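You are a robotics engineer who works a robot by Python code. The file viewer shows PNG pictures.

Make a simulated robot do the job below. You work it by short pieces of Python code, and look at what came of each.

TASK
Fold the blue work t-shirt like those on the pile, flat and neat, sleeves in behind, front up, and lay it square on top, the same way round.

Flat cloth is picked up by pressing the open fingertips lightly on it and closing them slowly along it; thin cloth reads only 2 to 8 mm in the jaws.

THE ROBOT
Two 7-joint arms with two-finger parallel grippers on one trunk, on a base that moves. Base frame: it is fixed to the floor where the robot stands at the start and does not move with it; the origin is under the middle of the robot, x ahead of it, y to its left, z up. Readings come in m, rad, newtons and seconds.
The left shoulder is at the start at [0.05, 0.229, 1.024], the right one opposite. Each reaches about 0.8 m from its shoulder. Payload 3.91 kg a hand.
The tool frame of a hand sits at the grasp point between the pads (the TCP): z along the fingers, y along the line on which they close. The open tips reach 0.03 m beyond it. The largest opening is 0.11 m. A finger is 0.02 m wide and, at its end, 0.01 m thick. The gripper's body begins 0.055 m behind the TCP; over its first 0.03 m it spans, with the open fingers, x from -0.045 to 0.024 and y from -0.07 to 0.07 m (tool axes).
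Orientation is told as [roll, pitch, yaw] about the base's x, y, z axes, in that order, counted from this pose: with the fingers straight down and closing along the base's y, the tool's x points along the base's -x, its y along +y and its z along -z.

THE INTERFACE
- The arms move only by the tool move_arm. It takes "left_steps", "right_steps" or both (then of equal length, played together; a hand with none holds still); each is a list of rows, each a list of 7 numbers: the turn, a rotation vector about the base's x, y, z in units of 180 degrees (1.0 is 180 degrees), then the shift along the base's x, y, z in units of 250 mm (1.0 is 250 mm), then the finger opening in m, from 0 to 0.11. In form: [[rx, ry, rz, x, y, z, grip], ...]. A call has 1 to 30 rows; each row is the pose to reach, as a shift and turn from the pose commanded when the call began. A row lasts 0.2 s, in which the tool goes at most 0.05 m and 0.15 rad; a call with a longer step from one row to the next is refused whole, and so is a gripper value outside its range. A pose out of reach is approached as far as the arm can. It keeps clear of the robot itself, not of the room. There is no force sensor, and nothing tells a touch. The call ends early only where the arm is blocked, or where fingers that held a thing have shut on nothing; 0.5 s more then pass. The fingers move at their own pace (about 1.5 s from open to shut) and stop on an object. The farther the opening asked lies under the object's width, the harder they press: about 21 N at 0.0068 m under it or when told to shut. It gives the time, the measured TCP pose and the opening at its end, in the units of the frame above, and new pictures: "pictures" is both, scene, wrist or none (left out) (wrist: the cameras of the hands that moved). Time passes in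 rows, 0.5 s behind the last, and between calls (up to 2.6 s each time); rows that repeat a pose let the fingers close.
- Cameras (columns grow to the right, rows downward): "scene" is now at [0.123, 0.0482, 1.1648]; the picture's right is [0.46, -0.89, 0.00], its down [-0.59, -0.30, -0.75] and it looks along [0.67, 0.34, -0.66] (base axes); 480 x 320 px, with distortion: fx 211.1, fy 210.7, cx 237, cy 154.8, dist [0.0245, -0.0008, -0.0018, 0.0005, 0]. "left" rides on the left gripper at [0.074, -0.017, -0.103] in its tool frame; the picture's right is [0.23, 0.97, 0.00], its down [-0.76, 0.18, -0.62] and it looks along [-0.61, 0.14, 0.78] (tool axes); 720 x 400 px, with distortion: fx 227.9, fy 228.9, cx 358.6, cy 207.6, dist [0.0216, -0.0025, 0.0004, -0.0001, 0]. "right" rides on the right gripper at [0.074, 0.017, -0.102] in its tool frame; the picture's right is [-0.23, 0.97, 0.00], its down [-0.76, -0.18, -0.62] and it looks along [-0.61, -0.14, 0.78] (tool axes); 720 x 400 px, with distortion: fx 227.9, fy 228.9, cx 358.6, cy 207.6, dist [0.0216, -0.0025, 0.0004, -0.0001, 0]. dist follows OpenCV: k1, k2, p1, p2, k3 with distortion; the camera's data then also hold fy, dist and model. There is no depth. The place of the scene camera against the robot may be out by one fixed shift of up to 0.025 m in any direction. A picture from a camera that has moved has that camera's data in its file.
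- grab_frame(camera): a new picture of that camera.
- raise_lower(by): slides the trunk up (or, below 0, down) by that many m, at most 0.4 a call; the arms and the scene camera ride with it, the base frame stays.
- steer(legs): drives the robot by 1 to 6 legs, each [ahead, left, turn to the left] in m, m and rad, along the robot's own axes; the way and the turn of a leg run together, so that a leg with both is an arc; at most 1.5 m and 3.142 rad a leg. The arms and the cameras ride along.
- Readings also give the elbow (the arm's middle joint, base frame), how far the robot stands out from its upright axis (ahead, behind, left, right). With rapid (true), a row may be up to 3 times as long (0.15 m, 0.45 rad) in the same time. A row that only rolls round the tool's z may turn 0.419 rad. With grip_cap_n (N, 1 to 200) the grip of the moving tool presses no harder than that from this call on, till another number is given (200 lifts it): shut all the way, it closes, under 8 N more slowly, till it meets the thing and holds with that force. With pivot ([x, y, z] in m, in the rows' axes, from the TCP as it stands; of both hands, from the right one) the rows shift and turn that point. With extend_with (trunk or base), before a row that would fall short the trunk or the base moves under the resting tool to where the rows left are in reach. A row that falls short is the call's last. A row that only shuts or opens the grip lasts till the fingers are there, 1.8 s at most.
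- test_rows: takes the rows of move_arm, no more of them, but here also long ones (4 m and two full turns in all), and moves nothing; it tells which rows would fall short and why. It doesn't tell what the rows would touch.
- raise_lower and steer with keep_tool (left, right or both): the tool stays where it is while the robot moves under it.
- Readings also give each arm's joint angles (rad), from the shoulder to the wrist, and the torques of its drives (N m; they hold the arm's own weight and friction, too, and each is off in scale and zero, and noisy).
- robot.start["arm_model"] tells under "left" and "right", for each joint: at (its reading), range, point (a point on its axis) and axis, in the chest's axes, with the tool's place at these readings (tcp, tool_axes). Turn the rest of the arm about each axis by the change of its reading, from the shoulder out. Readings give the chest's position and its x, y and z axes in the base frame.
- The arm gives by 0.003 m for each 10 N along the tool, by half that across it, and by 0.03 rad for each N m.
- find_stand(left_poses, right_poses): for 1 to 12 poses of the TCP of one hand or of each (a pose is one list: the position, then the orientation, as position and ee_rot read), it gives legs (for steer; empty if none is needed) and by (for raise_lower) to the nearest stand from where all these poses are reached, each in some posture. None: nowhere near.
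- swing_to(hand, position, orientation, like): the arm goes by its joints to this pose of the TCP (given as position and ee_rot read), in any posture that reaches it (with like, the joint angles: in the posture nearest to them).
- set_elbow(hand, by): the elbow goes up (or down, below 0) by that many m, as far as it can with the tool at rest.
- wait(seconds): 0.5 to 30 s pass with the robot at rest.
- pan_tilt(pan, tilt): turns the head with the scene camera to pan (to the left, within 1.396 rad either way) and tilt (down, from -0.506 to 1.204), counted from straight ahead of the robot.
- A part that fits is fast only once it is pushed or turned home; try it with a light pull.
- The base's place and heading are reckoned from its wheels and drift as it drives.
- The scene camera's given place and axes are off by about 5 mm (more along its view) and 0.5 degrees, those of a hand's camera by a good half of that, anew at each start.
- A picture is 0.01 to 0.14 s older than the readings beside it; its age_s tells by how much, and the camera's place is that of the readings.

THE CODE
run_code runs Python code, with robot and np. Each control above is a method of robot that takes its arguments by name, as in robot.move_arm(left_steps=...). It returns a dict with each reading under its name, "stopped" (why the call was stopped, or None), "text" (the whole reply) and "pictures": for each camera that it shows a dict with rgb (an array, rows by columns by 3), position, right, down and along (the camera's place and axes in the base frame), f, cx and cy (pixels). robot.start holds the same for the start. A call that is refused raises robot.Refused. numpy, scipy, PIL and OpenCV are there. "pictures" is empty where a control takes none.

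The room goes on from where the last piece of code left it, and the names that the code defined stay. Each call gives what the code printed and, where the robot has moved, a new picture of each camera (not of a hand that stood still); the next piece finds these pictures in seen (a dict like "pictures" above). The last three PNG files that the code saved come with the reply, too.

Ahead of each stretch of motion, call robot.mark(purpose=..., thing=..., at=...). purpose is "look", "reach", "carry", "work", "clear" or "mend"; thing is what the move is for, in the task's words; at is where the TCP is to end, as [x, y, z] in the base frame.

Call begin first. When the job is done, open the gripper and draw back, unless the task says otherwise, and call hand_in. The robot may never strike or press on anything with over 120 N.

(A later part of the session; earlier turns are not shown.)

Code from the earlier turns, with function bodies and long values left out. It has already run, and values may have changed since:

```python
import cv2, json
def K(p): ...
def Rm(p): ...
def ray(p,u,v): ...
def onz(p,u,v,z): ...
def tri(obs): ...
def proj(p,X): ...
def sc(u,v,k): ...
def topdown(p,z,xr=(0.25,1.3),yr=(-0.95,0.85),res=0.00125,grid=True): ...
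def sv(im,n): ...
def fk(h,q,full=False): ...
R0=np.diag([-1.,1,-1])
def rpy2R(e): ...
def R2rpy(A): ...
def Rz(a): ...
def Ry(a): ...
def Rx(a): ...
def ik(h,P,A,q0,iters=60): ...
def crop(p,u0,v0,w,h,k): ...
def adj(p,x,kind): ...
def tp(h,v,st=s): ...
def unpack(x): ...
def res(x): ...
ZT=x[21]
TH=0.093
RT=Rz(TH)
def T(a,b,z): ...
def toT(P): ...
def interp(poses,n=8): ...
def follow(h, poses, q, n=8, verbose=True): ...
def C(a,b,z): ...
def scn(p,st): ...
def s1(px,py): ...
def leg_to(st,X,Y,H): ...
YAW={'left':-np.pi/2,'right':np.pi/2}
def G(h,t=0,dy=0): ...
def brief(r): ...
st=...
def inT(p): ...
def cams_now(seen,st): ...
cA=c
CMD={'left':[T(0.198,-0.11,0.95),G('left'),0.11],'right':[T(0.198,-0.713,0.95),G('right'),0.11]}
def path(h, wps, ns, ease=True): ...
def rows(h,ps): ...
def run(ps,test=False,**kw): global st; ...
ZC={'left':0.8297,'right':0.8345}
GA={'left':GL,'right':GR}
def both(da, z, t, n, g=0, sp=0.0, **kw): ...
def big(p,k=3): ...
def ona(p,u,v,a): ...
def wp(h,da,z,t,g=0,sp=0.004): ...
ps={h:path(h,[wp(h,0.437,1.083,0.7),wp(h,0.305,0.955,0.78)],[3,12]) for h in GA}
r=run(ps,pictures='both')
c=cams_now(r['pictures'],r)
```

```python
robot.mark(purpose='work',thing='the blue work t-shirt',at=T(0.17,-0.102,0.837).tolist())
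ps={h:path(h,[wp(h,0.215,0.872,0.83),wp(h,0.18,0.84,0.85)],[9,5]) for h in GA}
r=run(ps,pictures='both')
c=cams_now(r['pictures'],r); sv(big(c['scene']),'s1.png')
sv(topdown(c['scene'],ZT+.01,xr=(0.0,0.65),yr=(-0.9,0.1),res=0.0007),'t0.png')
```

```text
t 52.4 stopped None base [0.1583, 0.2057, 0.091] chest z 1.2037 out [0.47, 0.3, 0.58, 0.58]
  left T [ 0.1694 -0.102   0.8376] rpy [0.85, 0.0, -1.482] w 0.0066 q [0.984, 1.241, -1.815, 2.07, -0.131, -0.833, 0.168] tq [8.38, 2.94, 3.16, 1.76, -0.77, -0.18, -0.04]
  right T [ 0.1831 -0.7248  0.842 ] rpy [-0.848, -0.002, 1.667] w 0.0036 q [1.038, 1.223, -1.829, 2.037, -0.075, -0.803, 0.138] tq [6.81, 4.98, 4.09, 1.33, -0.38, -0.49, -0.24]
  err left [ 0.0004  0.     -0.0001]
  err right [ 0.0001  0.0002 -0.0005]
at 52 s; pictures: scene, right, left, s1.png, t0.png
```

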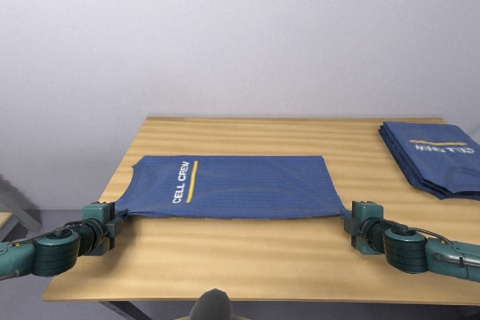

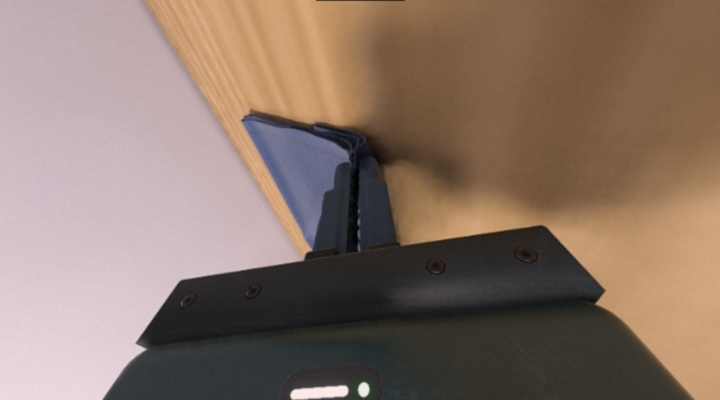

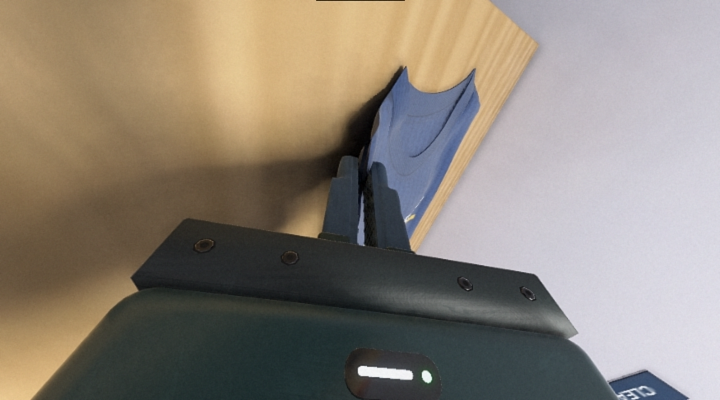

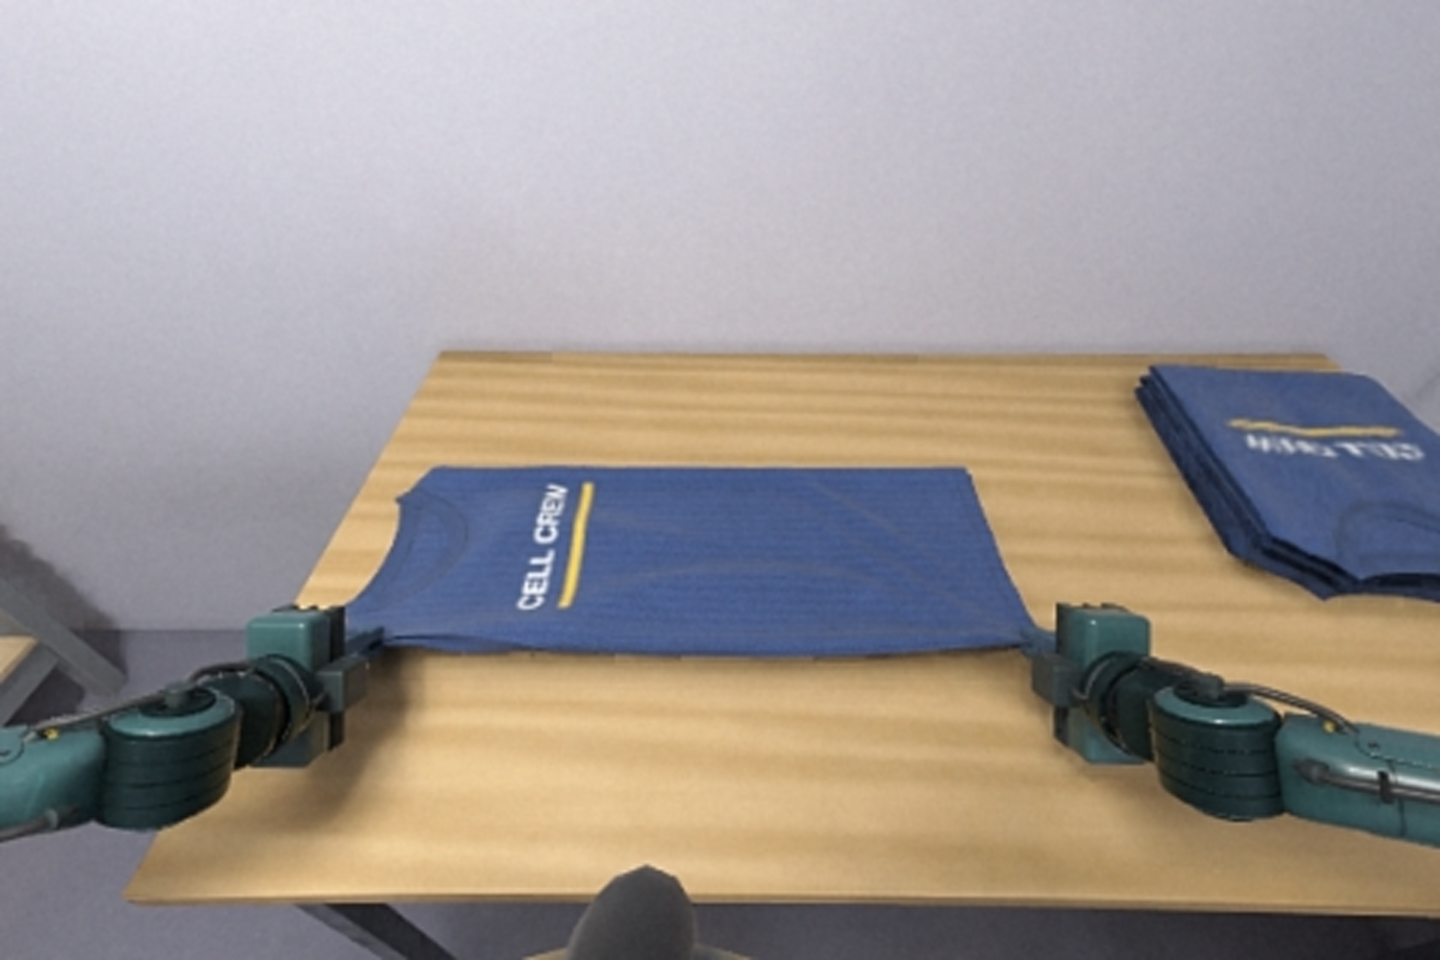

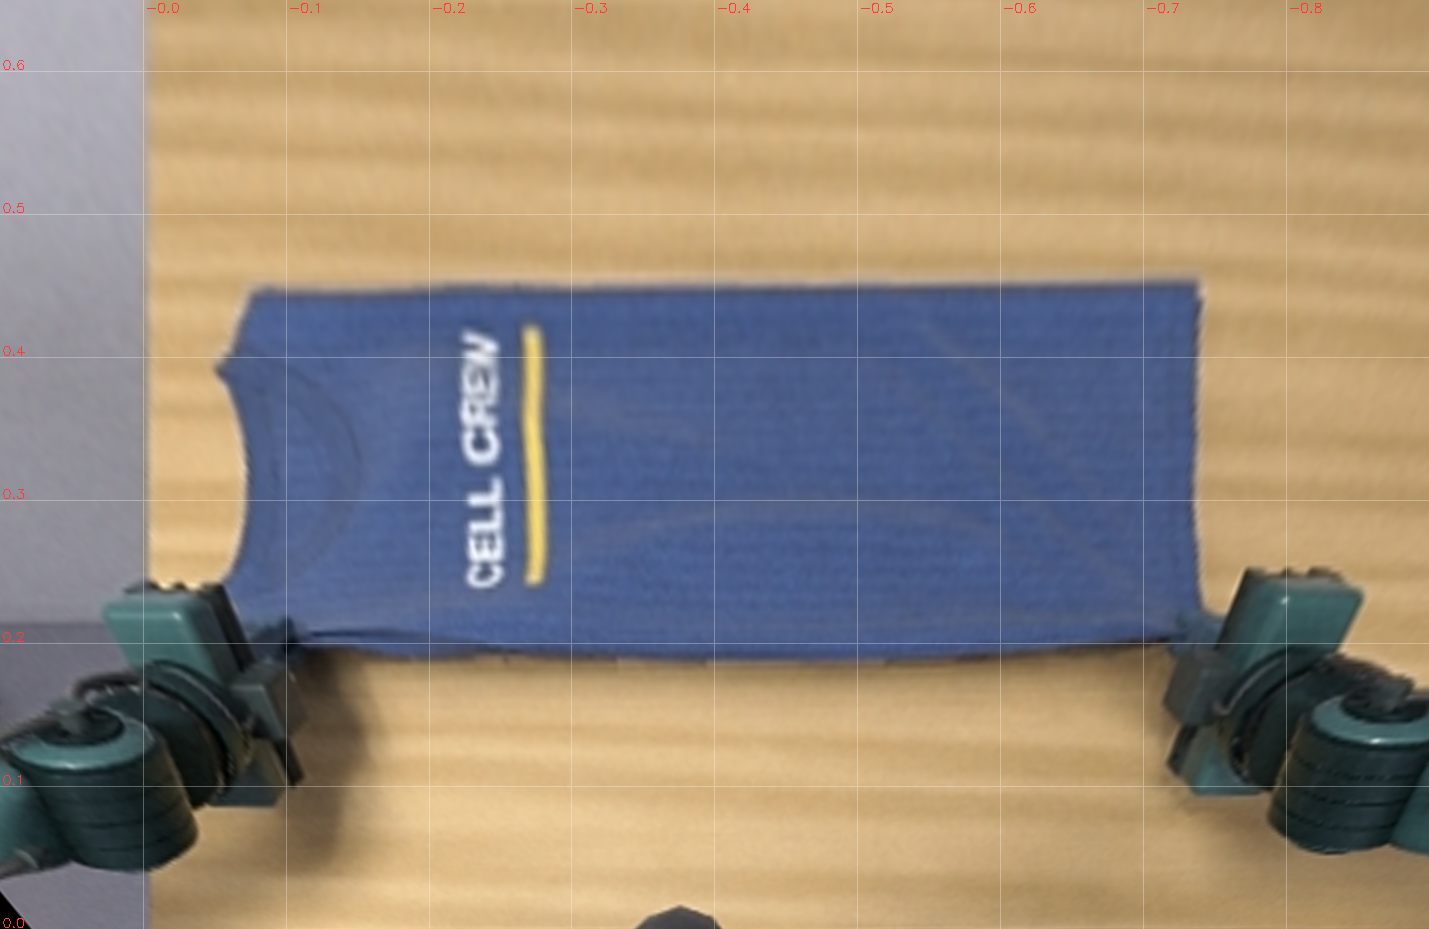

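```python
robot.mark(purpose='work',thing='the blue work t-shirt',at=T(0.153,-0.102,0.835).tolist())
ps={h:path(h,[wp(h,0.163,0.837,0.85,sp=0.005)],[4]) for h in GA}
r=run(ps,pictures='both')
c=cams_now(r['pictures'],r)
sv(np.vstack([crop(c['right'],225,90,180,90,7),crop(c['left'],320,50,180,130,7)]),'c2.png')
sv(topdown(c['scene'],ZT+.01,xr=(0.0,0.65),yr=(-0.9,0.1),res=0.0007),'t0.png')
```

```text
t 53.7 stopped None base [0.1583, 0.2057, 0.091] chest z 1.2037 out [0.45, 0.3, 0.58, 0.58]
  left T [ 0.1525 -0.1014  0.8344] rpy [0.852, 0.0, -1.482] w 0.0066 q [0.948, 1.265, -1.819, 2.103, -0.188, -0.848, 0.201] tq [7.78, 3.53, 3.06, 1.75, -0.66, -0.33, -0.05]
  right T [ 0.1659 -0.7259  0.8393] rpy [-0.848, -0.002, 1.667] w 0.0036 q [1.004, 1.253, -1.833, 2.075, -0.129, -0.819, 0.168] tq [6.13, 5.35, 3.98, 1.23, -0.37, -0.55, -0.19]
  err left [ 0.0005 -0.0004 -0.0003]
  err right [-0.0001  0.0001 -0.0002]
at 54 s; pictures: scene, right, left, c2.png, t0.png
```

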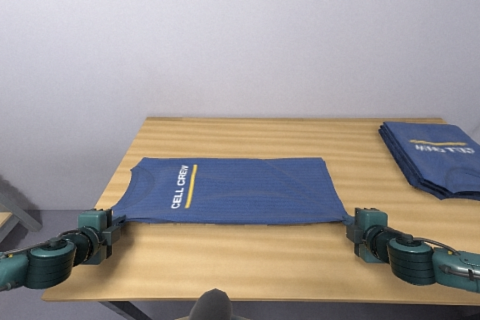

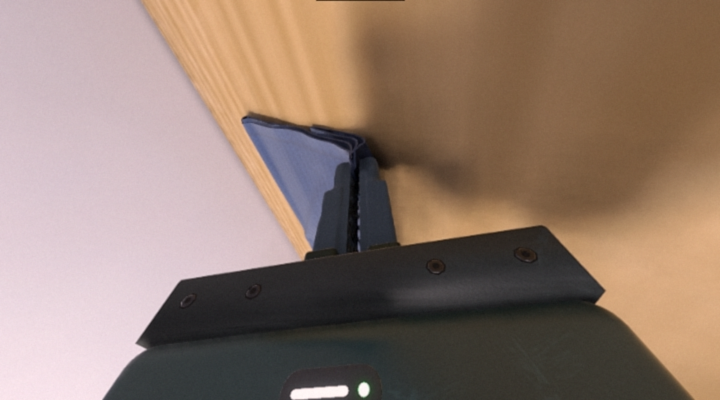

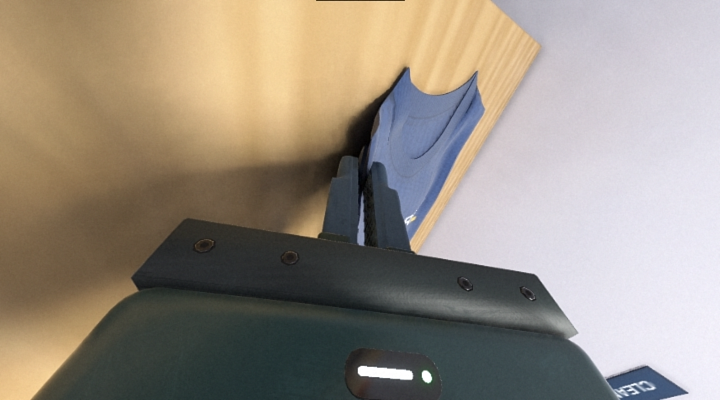

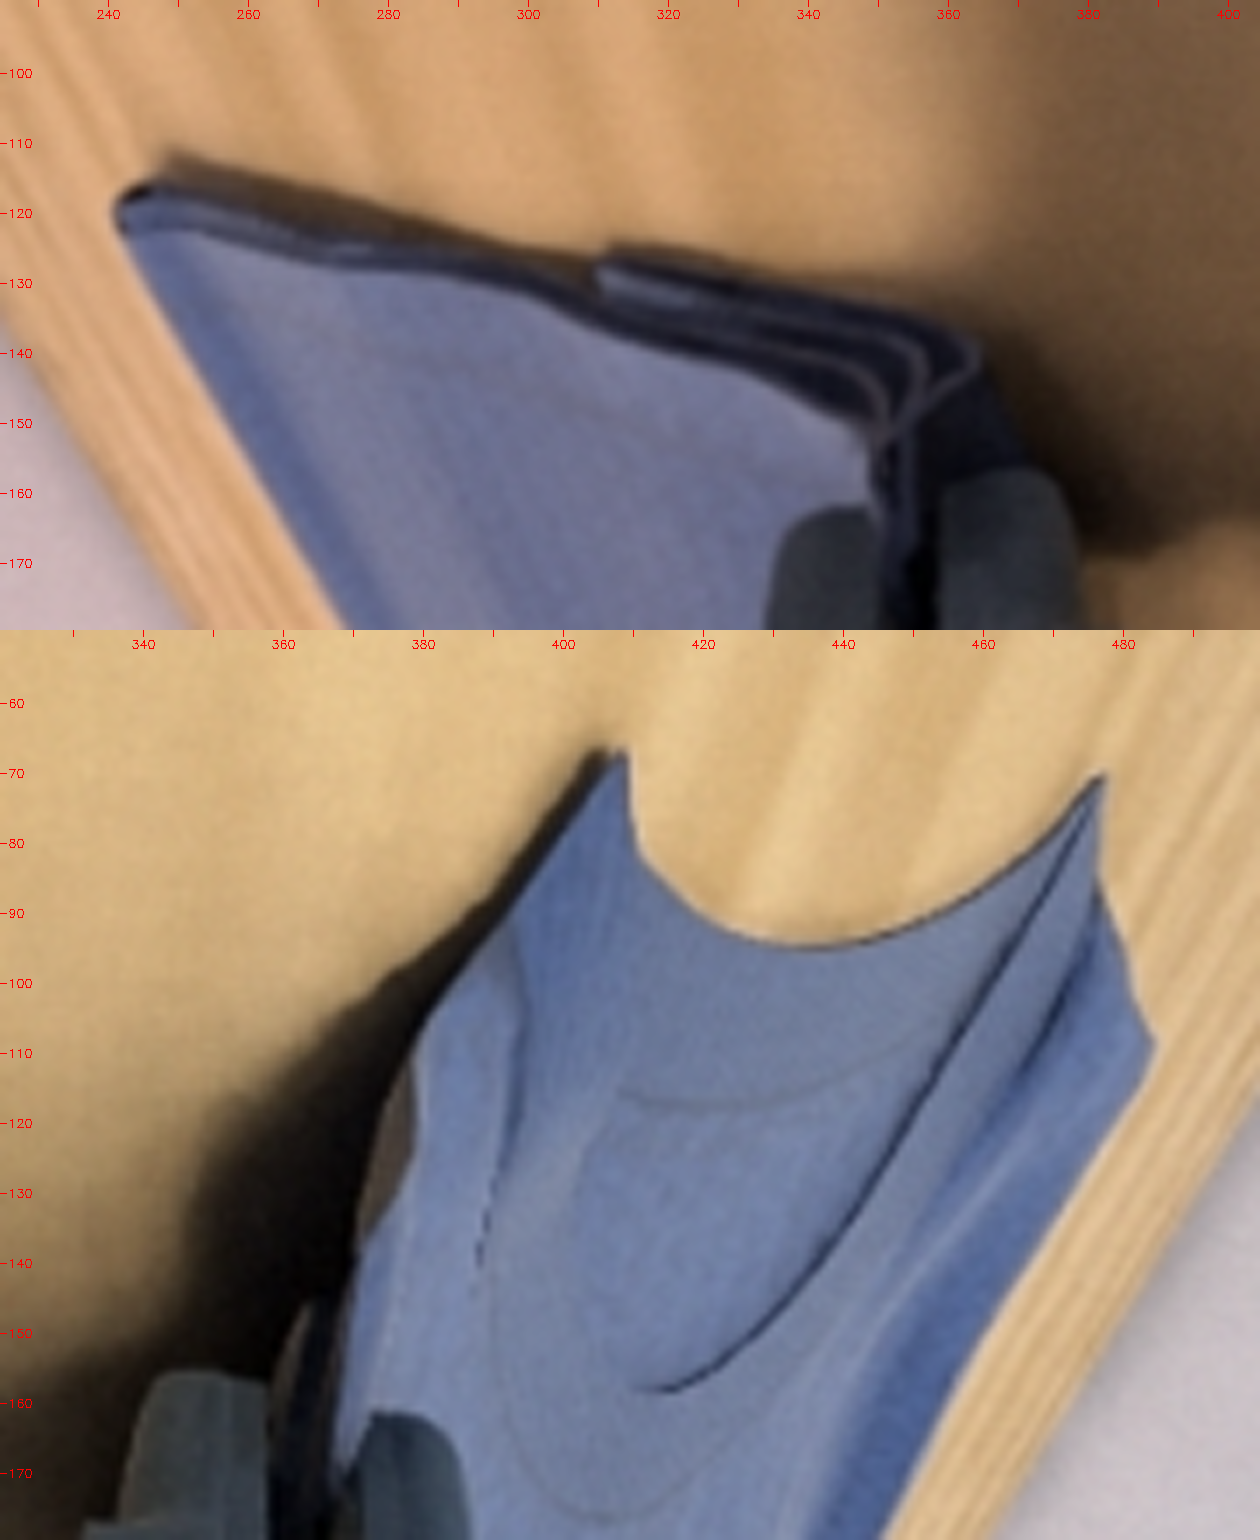

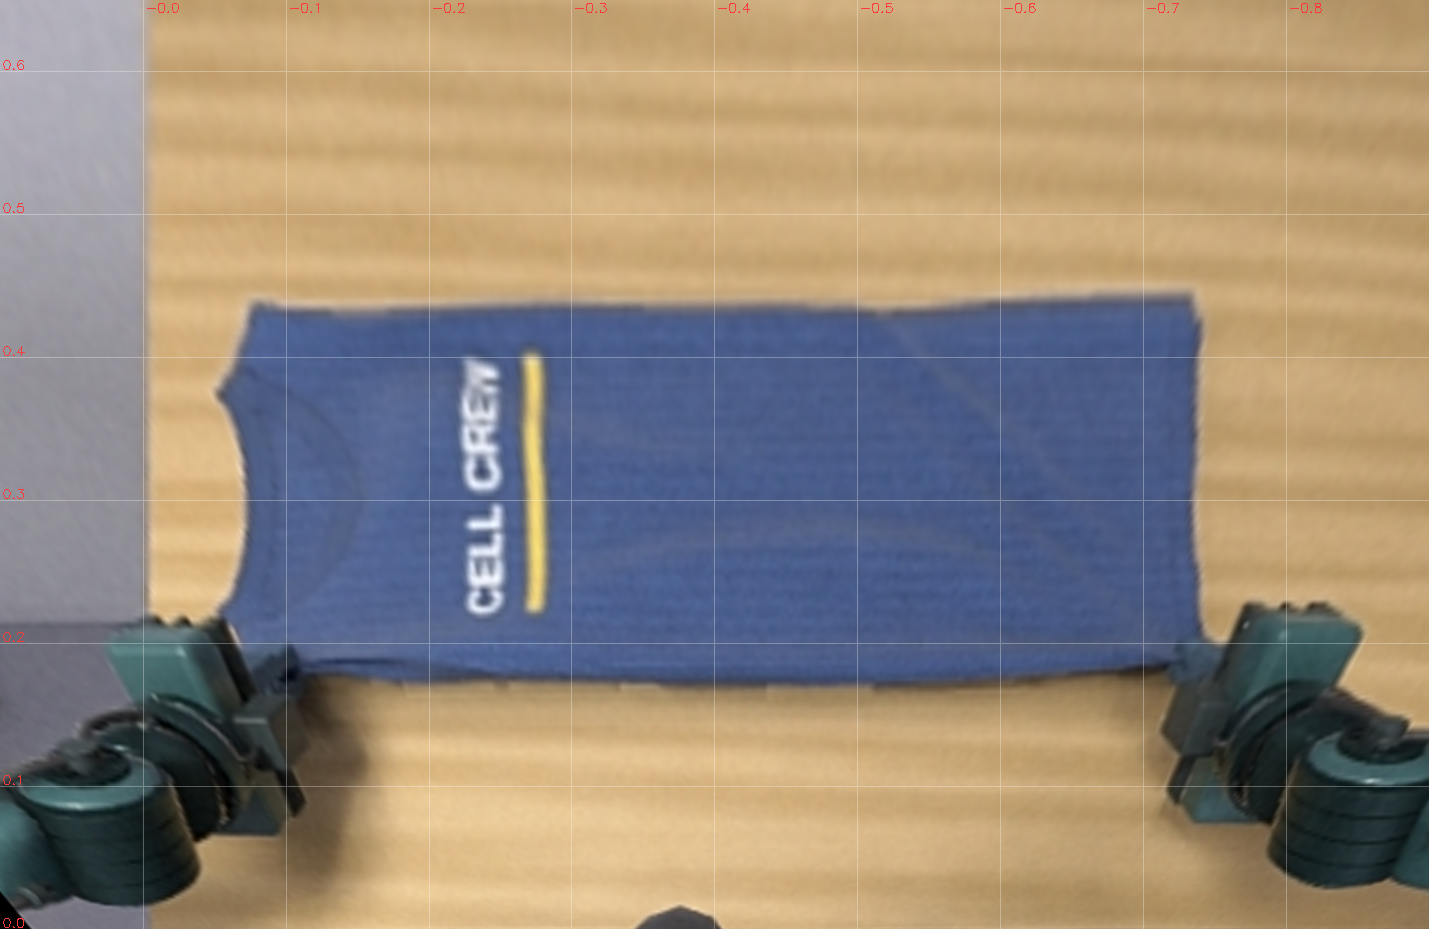

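```python
robot.mark(purpose='clear',thing='the blue work t-shirt',at=T(0.09,-0.102,0.90).tolist())
ps={h:path(h,[wp(h,0.163,0.840,0.85,g=0.02,sp=0.005),wp(h,0.155,0.845,0.85,g=0.028,sp=0.005),wp(h,0.115,0.86,0.82,g=0.04,sp=0.005),wp(h,0.11,0.92,0.65,g=0.06,sp=0.005)],[3,2,4,4]) for h in GA}
r=run(ps,pictures='both')
c=cams_now(r['pictures'],r); cS=c
sv(np.vstack([crop(c['right'],200,60,260,130,5),crop(c['left'],280,40,260,130,5)]),'c2.png')
sv(topdown(c['scene'],ZT+.01,xr=(0.0,0.65),yr=(-0.9,0.1),res=0.0007),'t0.png')
```

```text
t 56.8 stopped None base [0.1583, 0.2057, 0.091] chest z 1.2036 out [0.42, 0.3, 0.6, 0.6]
  left T [ 0.0986 -0.1011  0.9173] rpy [0.651, 0.002, -1.48] w 0.0596 q [1.096, 1.517, -1.714, 2.435, 0.374, -0.951, -0.216] tq [5.33, 2.16, 3.0, 1.64, -0.74, 0.19, -0.01]
  right T [ 0.1122 -0.7257  0.9226] rpy [-0.648, -0.001, 1.665] w 0.0598 q [1.166, 1.496, -1.728, 2.398, 0.454, -0.942, -0.267] tq [3.74, 3.7, 3.72, 0.92, -0.49, 0.05, -0.12]
  err left [-0.0004 -0.0001 -0.0004]
  err right [-0.0008  0.0003  0.0001]
at 57 s; pictures: scene, right, left, c2.png, t0.png
```

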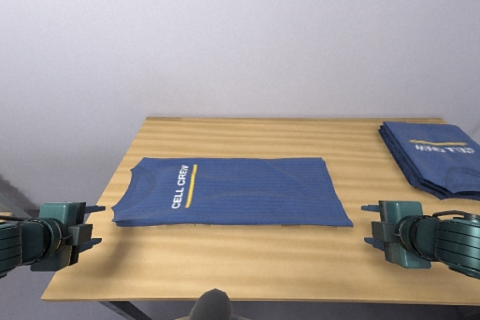

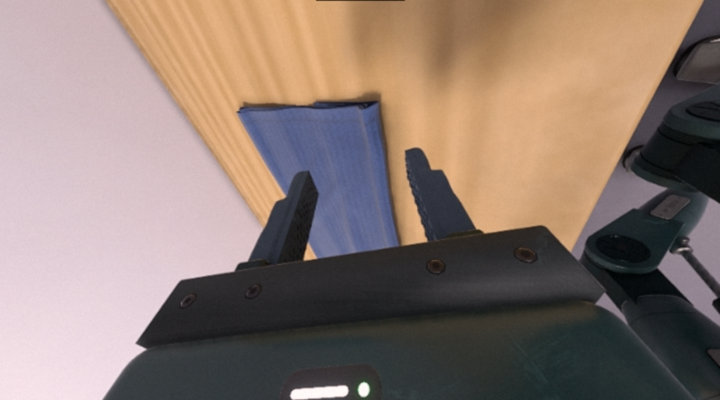

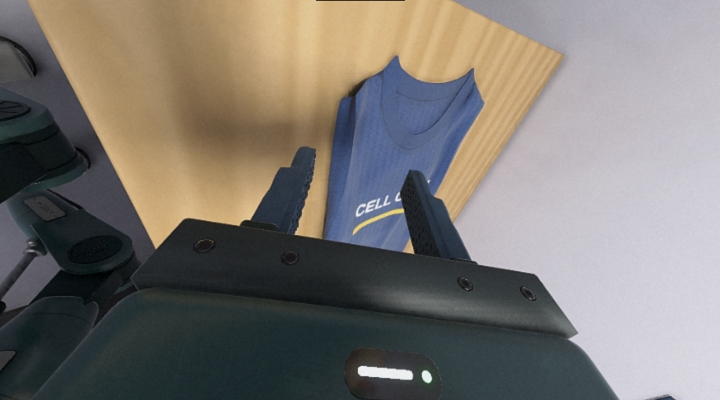

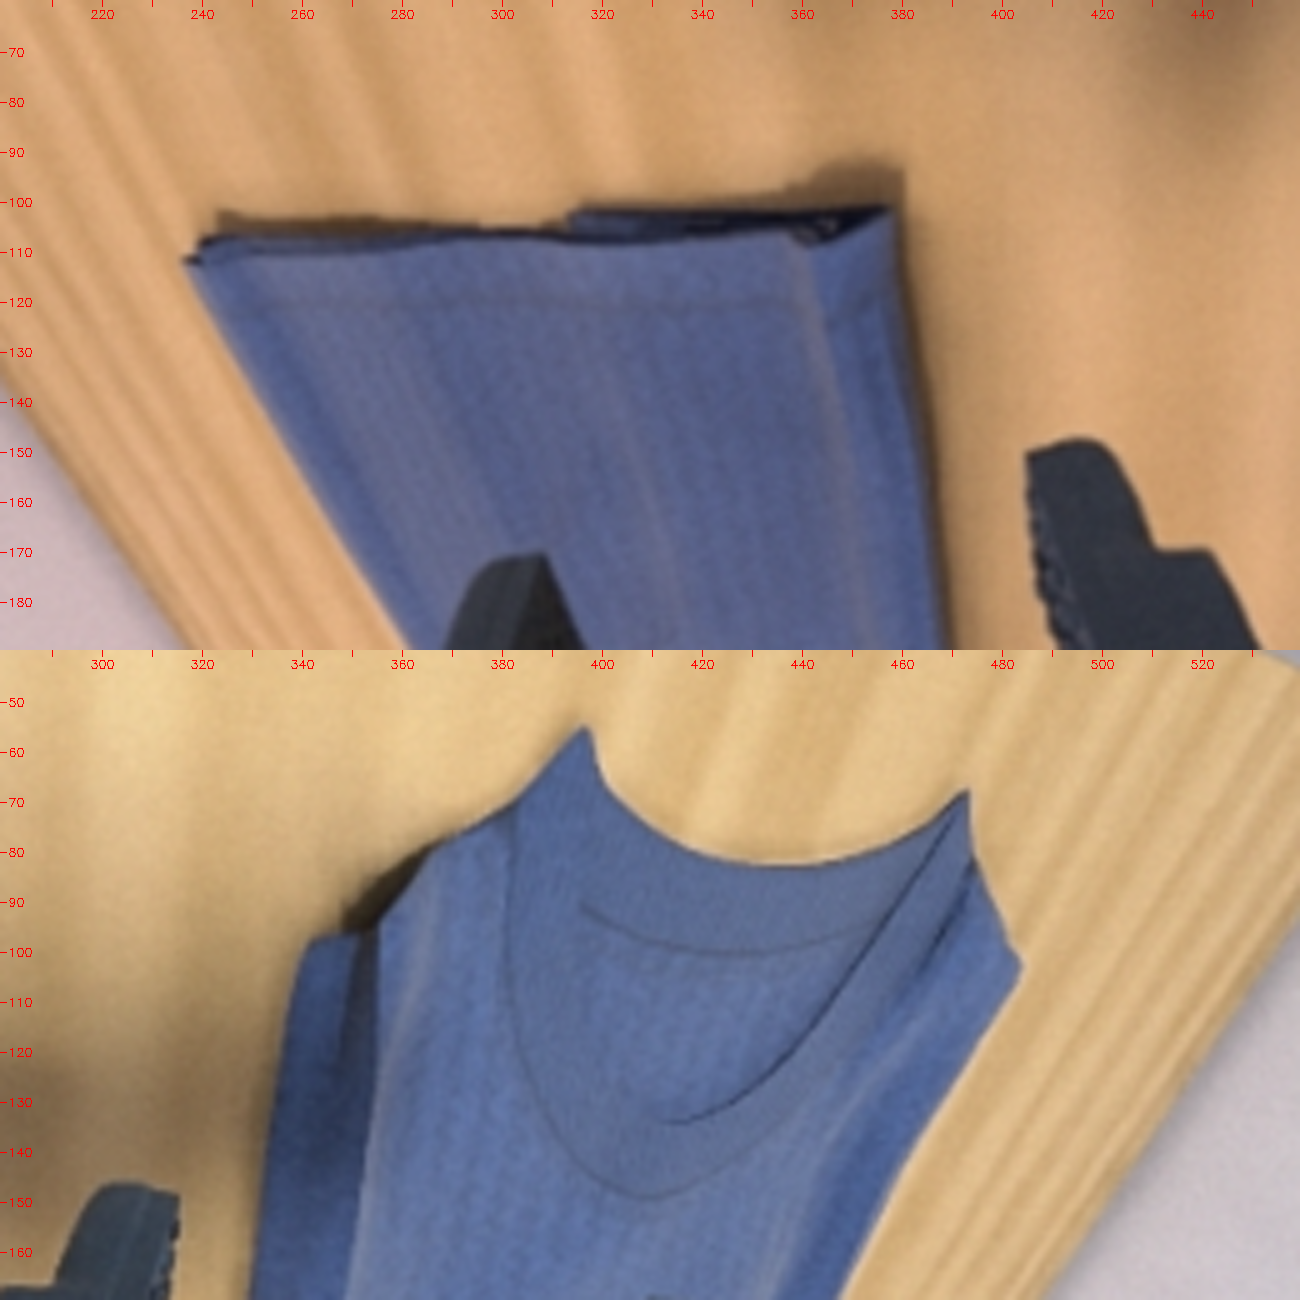

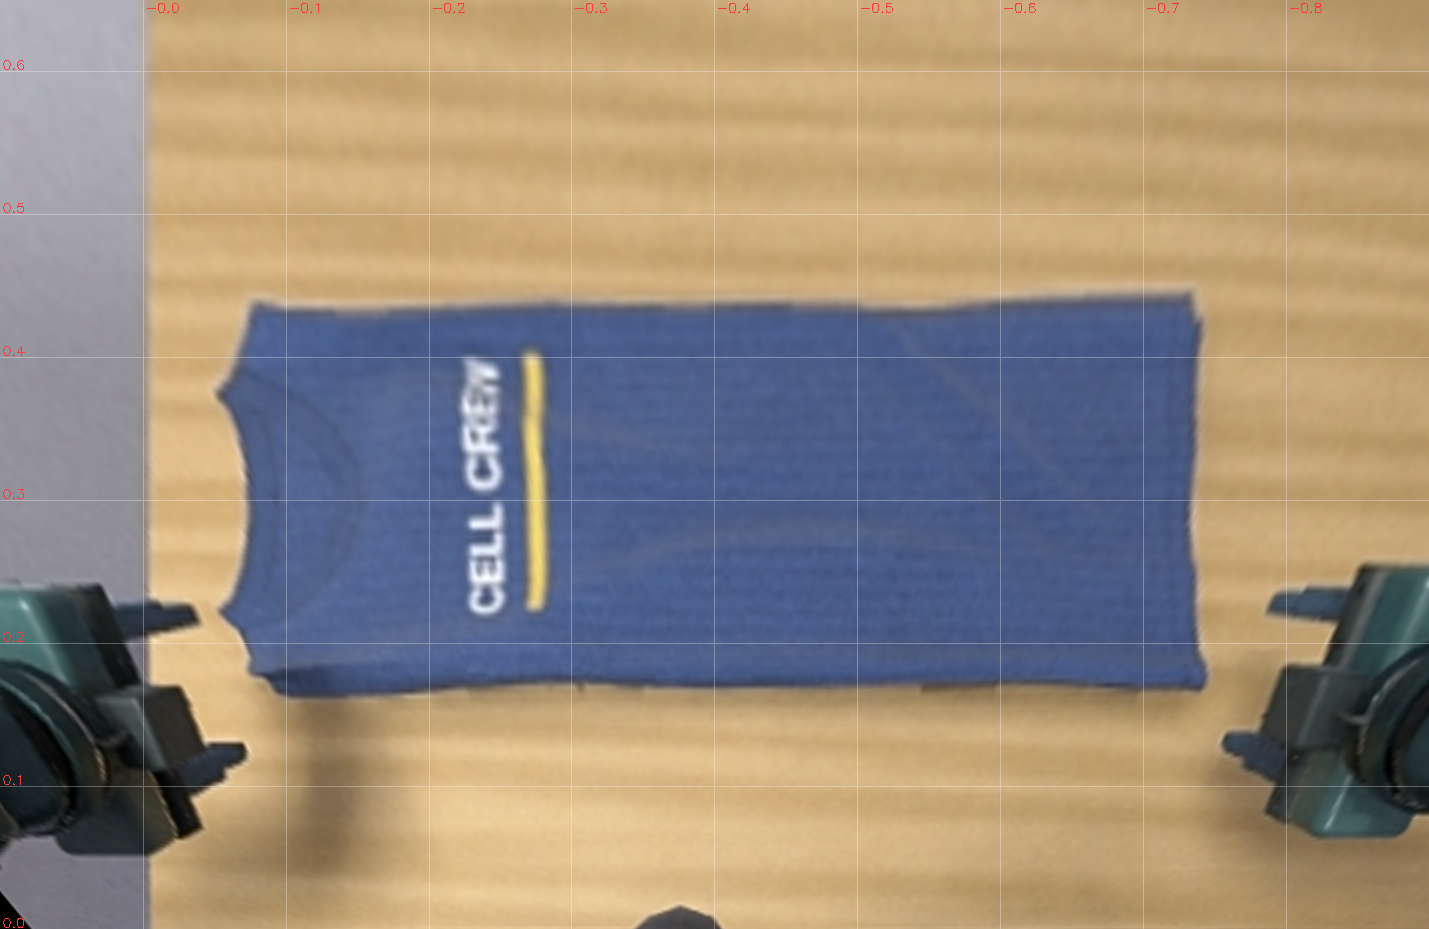

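```python
def sideview(p,b,ar=(-0.6,0.2),zr=(0.0,1.4),res=0.0015):
    As=np.arange(ar[0],ar[1],res); Zs=np.arange(zr[1],zr[0],-res); A_,Z_=np.meshgrid(As,Zs)
    W=np.stack([A_,np.full_like(A_,b),Z_],-1).reshape(-1,3)
    c_=(W-p['position'])@Rm(p); ok=c_[:,2]>0.02
    x=c_[:,0]/np.maximum(c_[:,2],.02); y=c_[:,1]/np.maximum(c_[:,2],.02); r2=x*x+y*y
    k1,k2,p1,p2,k3=p['dist']; f=1+k1*r2+k2*r2*r2
    u=p['f']*x*f+p['cx']; v=p['fy']*y*f+p['cy']; u[(~ok)|(r2>4.5)]=-100
    im=cv2.remap(np.ascontiguousarray(p['rgb']),u.reshape(A_.shape).astype(np.float32),v.reshape(A_.shape).astype(np.float32),cv2.INTER_CUBIC)
    im=(255*(im/255.)**0.55).astype(np.uint8)
    for g_ in np.arange(-0.6,0.21,0.1):
        cc=int((g_-ar[0])/res); cv2.line(im,(cc,0),(cc,im.shape[0]),(255,255,255),1); cv2.putText(im,'%.1f'%g_,(cc+2,12),0,.4,(255,0,0),1)
    for g_ in np.arange(0,1.41,0.1):
        rr=int((zr[1]-g_)/res); cv2.line(im,(0,rr),(8,rr),(255,0,0),1); cv2.putText(im,'%.1f'%g_,(10,rr),0,.4,(255,0,0),1)
    return im
print(toT([*st['robot x, y, heading'][:2],0]))
sv(np.hstack([sideview(cA['left'],-0.28),sideview(cA['right'],-0.54),sideview(cS['right'],-0.54)]),'c1.png')
gam=lambda im:(255*(im/255.)**0.55).astype(np.uint8)
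sv(gam(np.hstack([crop(cA['left'],0,60,200,320,3),crop(cA['right'],520,60,200,320,3)])),'c2.png')
```

```text
[-0.2587 -0.4075  0.    ]
at 57 s; pictures: c1.png, c2.png
```

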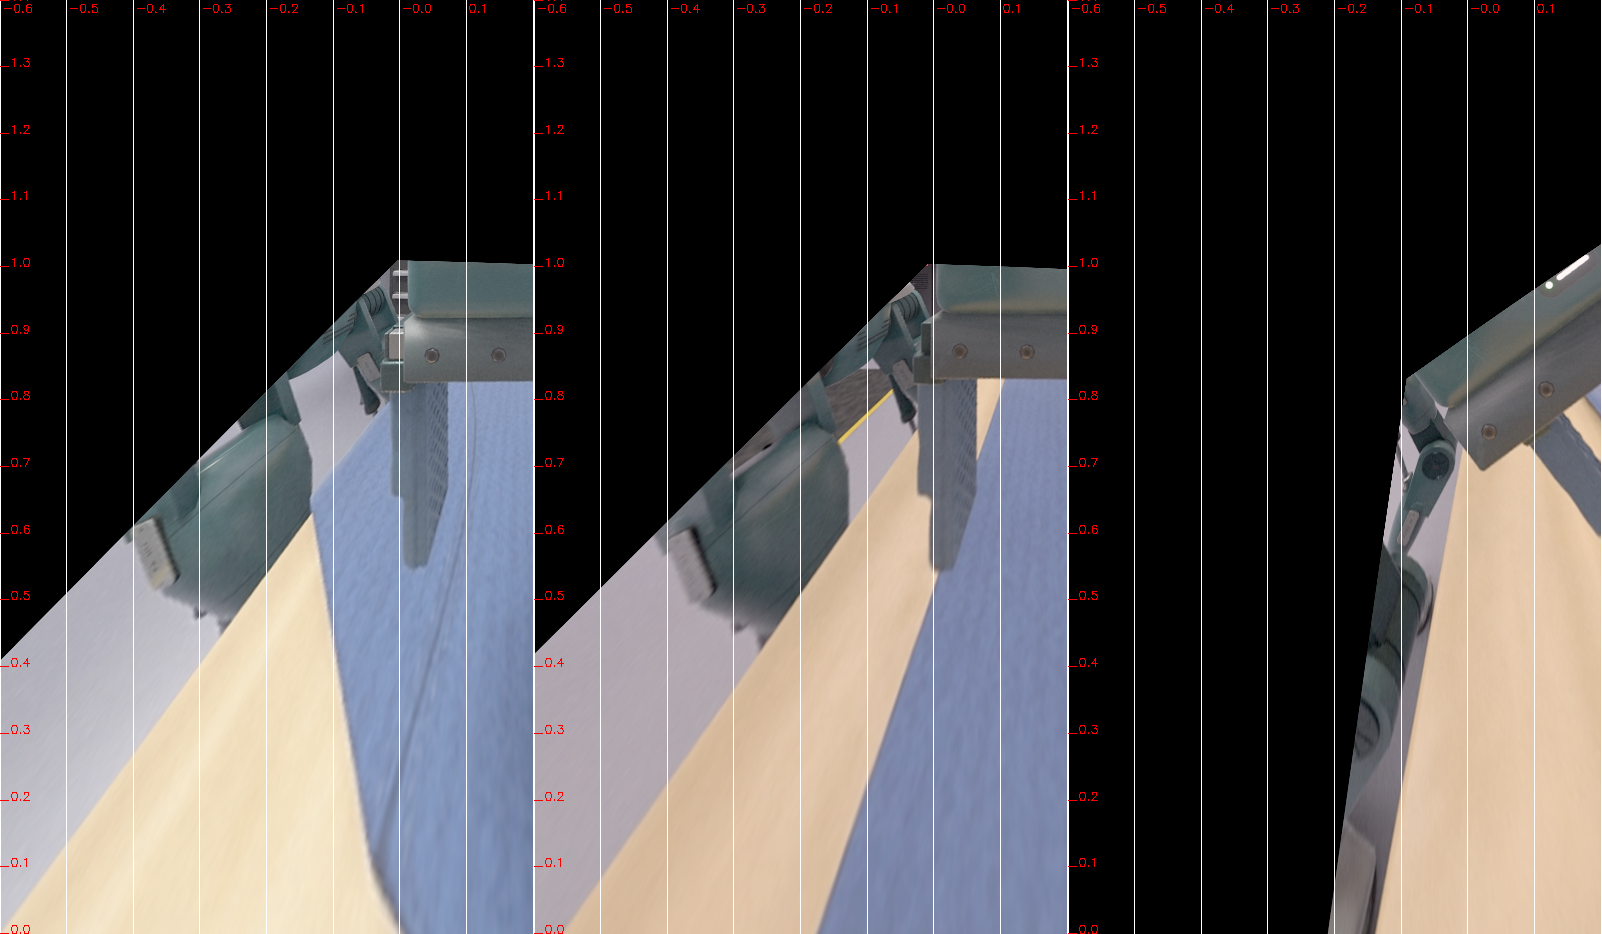

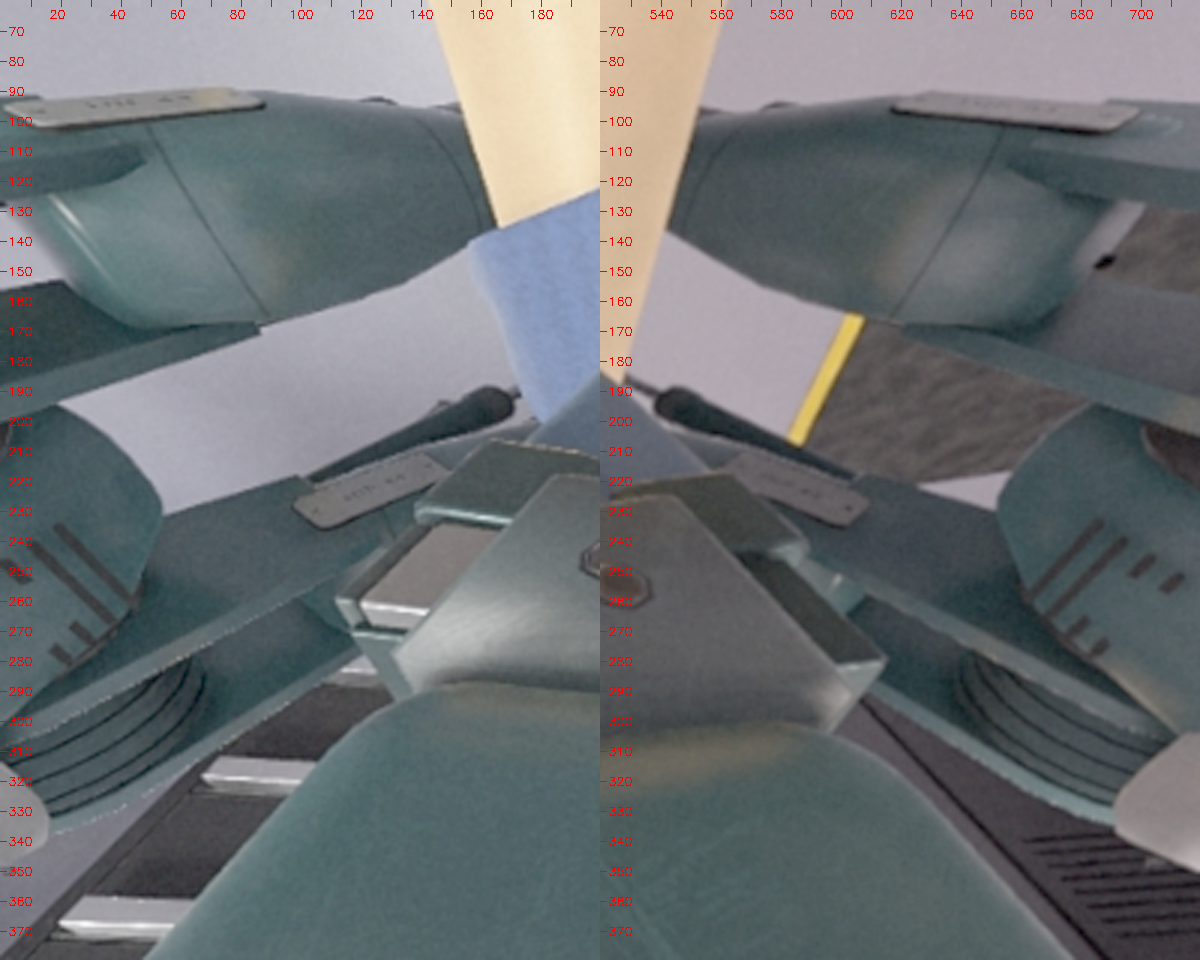

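```python
def onb(p,u,v,b):
    o,d=ray(p,u,v); return o+d*(b-o[1])/d[1]
print('pelvis',onb(cA['left'],53,228,-0.41),onb(cA['right'],652,225,-0.41),onb(cA['left'],10,320,-0.41),onb(cA['right'],692,325,-0.41))
def chest(P,A,stand):
    a,b,ph,z=stand; Rr=Rz(-ph); return (Rr@(np.array(P)-np.array([a,b,z])),Rr@A)
def GT(h,t=0,dy=0,rot=0): return Rz(rot)@Ry(-t)@Rz(YAW[h]+dy)@R0
SA=(-0.21,-0.41,-0.35,1.204); SB=(-0.33,-0.41,0,1.204); SC=(-0.52,-0.41,0,1.10)
for h,sg in(('left',1),('right',-1)):
    print(h); q=np.array(st[h+'_joint angles'])
    def pr(ac,bc,z,rot,t=0,w=0.105): return (np.array([ac,bc,z])+Rz(rot)@np.array([0,sg*w,0]),GT(h,t,0,rot))
    ps=[fk(h,q)]+[chest(*pr(*a),SA) for a in[(0.303,-0.405,0.92,-np.pi/2),(0.303,-0.405,0.83,-np.pi/2),(0.303,-0.405,1.0,-np.pi/2),(0.27,-0.45,1.19,-np.pi/2+0.2),(0.17,-0.55,1.19,-0.35)]]
    ps+=[chest(*pr(*a),SB) for a in[(-0.02,-0.41,1.18,0),(-0.02,-0.41,1.08,0),(0.27,-0.41,0.84,0,-0.2)]]
    ps+=[chest(*pr(*a),SC) for a in[(0.05,-0.41,0.95,0,0.2),(-0.12,-0.41,0.82,0,1.3),(-0.035,-0.41,0.80,0,1.3),(0.0,-0.41,1.25,0,1.3)]]
    print(follow(h,ps,q)[1:])
```

```text
pelvis [-0.2482 -0.41    0.7726] [-0.2458 -0.41    0.7568] [-0.1672 -0.41    0.9138] [-0.1524 -0.41    0.9126]
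left
    [ 1.37  0.53 -1.53  1.13  1.44 -1.45 -2.19] elbow [ 0.32  0.37 -0.05] err 0.000 0.000
    [ 1.21  0.45 -1.51  0.96  1.36 -1.3  -2.26] elbow [ 0.32  0.35 -0.1 ] err 0.000 0.000
    [ 1.52  0.56 -1.52  1.18  1.52 -1.57 -2.17] elbow [ 0.32  0.38 -0.01] err 0.000 0.000
    [ 1.95  0.47 -1.65  1.13  1.84 -1.79 -1.91] elbow [0.32 0.35 0.1 ] err 0.000 0.000
    [ 2.12  0.56 -1.68  1.78  2.06 -1.66 -0.36] elbow [0.28 0.38 0.14] err 0.000 0.000
    [ 2.13  0.65 -1.56  2.12  2.13 -1.63 -0.08] elbow [0.27 0.4  0.14] err 0.000 0.000
    [ 1.92  0.66 -1.67  2.26  1.86 -1.49  0.  ] elbow [0.29 0.4  0.09] err 0.000 0.000
    [ 1.28 -0.02 -1.61  0.36  1.57 -1.46 -1.19] elbow [ 0.35  0.2  -0.09] err 0.016 0.017
    [ 1.63  0.42 -1.55  1.36  1.45 -1.51 -0.62] elbow [0.34 0.34 0.02] err 0.000 0.000
    [ 0.87  0.64 -1.82  2.21 -0.57 -1.67  0.17] elbow [ 0.25  0.4  -0.17] err 0.000 0.000
    [ 0.55  0.59 -1.29  1.95 -0.61 -1.25 -0.07] elbow [ 0.19  0.38 -0.23] err 0.000 0.000
    [ 1.52  0.37 -0.79  1.97  0.44 -1.83 -0.68] elbow [ 0.34  0.33 -0.  ] err 0.000 0.000
(np.float64(0.019263956036788644), np.float64(0.1726390310515804))
right
    [ 1.31 -0.18 -1.59  1.31  1.31 -1.54  1.15] elbow [ 0.34 -0.15 -0.08] err 0.000 0.000
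    [ 1.14 -0.21 -1.67  1.16  1.18 -1.4   1.08] elbow [ 0.32 -0.14 -0.13] err 0.000 0.000
    [ 1.55 -0.18 -1.59  1.36  1.55 -1.55  1.19] elbow [ 0.35 -0.15 -0.01] err 0.000 0.000
    [ 2.03  0.04 -1.52  1.48  2.02 -1.67  0.92] elbow [ 0.33 -0.22  0.14] err 0.000 0.000
    [ 2.06  0.57 -1.6   1.78  2.02 -1.71 -0.34] elbow [ 0.29 -0.38  0.13] err 0.000 0.000
    [ 2.13  0.65 -1.56  2.12  2.13 -1.63 -0.08] elbow [ 0.27 -0.4   0.14] err 0.000 0.000
    [ 1.92  0.66 -1.67  2.26  1.86 -1.49  0.  ] elbow [ 0.29 -0.4   0.09] err 0.000 0.000
    [ 1.28 -0.02 -1.61  0.36  1.57 -1.46 -1.18] elbow [ 0.35 -0.2  -0.09] err 0.016 0.018
    [ 1.63  0.42 -1.55  1.36  1.45 -1.51 -0.62] elbow [ 0.34 -0.34  0.02] err 0.000 0.000
    [ 0.87  0.64 -1.82  2.21 -0.57 -1.67  0.17] elbow [ 0.25 -0.4  -0.17] err 0.000 0.000
    [ 0.54  0.59 -1.28  1.95 -0.61 -1.25 -0.07] elbow [ 0.19 -0.38 -0.23] err 0.000 0.000
    [ 1.52  0.37 -0.79  1.97  0.44 -1.83 -0.68] elbow [ 0.34 -0.33  0.  ] err 0.000 0.000
(np.float64(0.019596588968689585), np.float64(0.09206685393848835))
at 57 s; pictures: none, as the robot has not moved
```

```python
def drive(a,b,ph):
    global st
    g=T(a,b,0); old=st
    r=robot.steer(legs=[leg_to(st,g[0],g[1],TH+ph)]); st=r
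    x0,y0,h0=old['robot x, y, heading']; x1,y1,h1=r['robot x, y, heading']; Rr=Rz(h1-h0)
    for h in CMD:
        CMD[h][0]=Rr@(CMD[h][0]-[x0,y0,0])+[x1,y1,0]; CMD[h][1]=Rr@CMD[h][1]
    brief(r); print('  base T',toT([x1,y1,0]),h1-TH)
    for h in CMD: print('  err',h,toT(r[h+'_position'])-toT(CMD[h][0]))
    return r
def GB(h,t=0,rot=0): return RT@Rz(rot)@Ry(-t)@Rz(YAW[h])@R0
robot.mark(purpose='reach',thing='the blue work t-shirt',at=T(0.40,-0.405,0.835).tolist())
r=drive(-0.215,-0.41,-0.33)
c=cams_now(r['pictures'],r)
sv(topdown(c['scene'],ZT+.01,xr=(0.0,0.65),yr=(-0.9,0.1),res=0.0007),'t0.png')
ps={'left':path('left',[(T(0.398,-0.40,0.90),GB('left',0,-np.pi/2),0.075)],[16]),'right':path('right',[(T(0.202,-0.41,0.90),GB('right',0,-np.pi/2),0.075)],[16])}
run(ps,test=True)
r=run(ps,pictures='both')
c=cams_now(r['pictures'],r); cA=c
sv(np.hstack([topdown(c['left'],ZT+.008,xr=(0.0,0.6),yr=(-0.8,0.0),res=0.001),topdown(c['right'],ZT+.011,xr=(0.0,0.6),yr=(-0.8,0.0),res=0.001)]),'t1.png')
```

```text
t 58.5 stopped None base [0.1987, 0.2046, -0.25] chest z 1.2038 out [0.42, 0.3, 0.6, 0.6]
  left T [ 0.2248 -0.2411  0.9175] rpy [0.653, 0.002, -1.818] w 0.0596 q [1.094, 1.517, -1.714, 2.436, 0.372, -0.951, -0.215] tq [5.34, 2.75, 2.99, 1.92, -0.63, 0.15, -0.03]
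  right T [ 0.0309 -0.8349  0.9224] rpy [-0.647, -0.004, 1.327] w 0.0598 q [1.166, 1.496, -1.728, 2.396, 0.45, -0.942, -0.265] tq [3.92, 3.94, 3.91, 0.91, -0.4, -0.01, -0.21]
  base T [-0.2185 -0.4124  0.    ] -0.34299999999999997
  err left [ 0.0037  0.002  -0.0002]
  err right [ 0.0057  0.0019 -0.0001]
every row is in reach
t 62.3 stopped None base [0.1988, 0.2046, -0.252] chest z 1.2044 out [0.67, 0.3, 0.43, 0.3]
  left T [ 0.4022 -0.3982  0.9   ] rpy [0.007, -0.002, -3.051] w 0.0762 q [1.407, 0.539, -1.665, 1.119, 1.525, -1.344, -2.211] tq [17.66, 0.6, 3.69, 0.44, -0.15, 0.14, 0.01]
  right T [ 0.2074 -0.408   0.9003] rpy [0.002, -0.003, 0.092] w 0.0734 q [1.044, -0.234, -1.312, 1.215, 0.948, -1.709, 0.991] tq [10.68, -3.13, 3.78, 2.54, 0.04, -0.08, -0.19]
  err left [0.0042 0.0018 0.    ]
  err right [0.0054 0.002  0.0003]
at 62 s; pictures: scene, right, left, t0.png, t1.png
```

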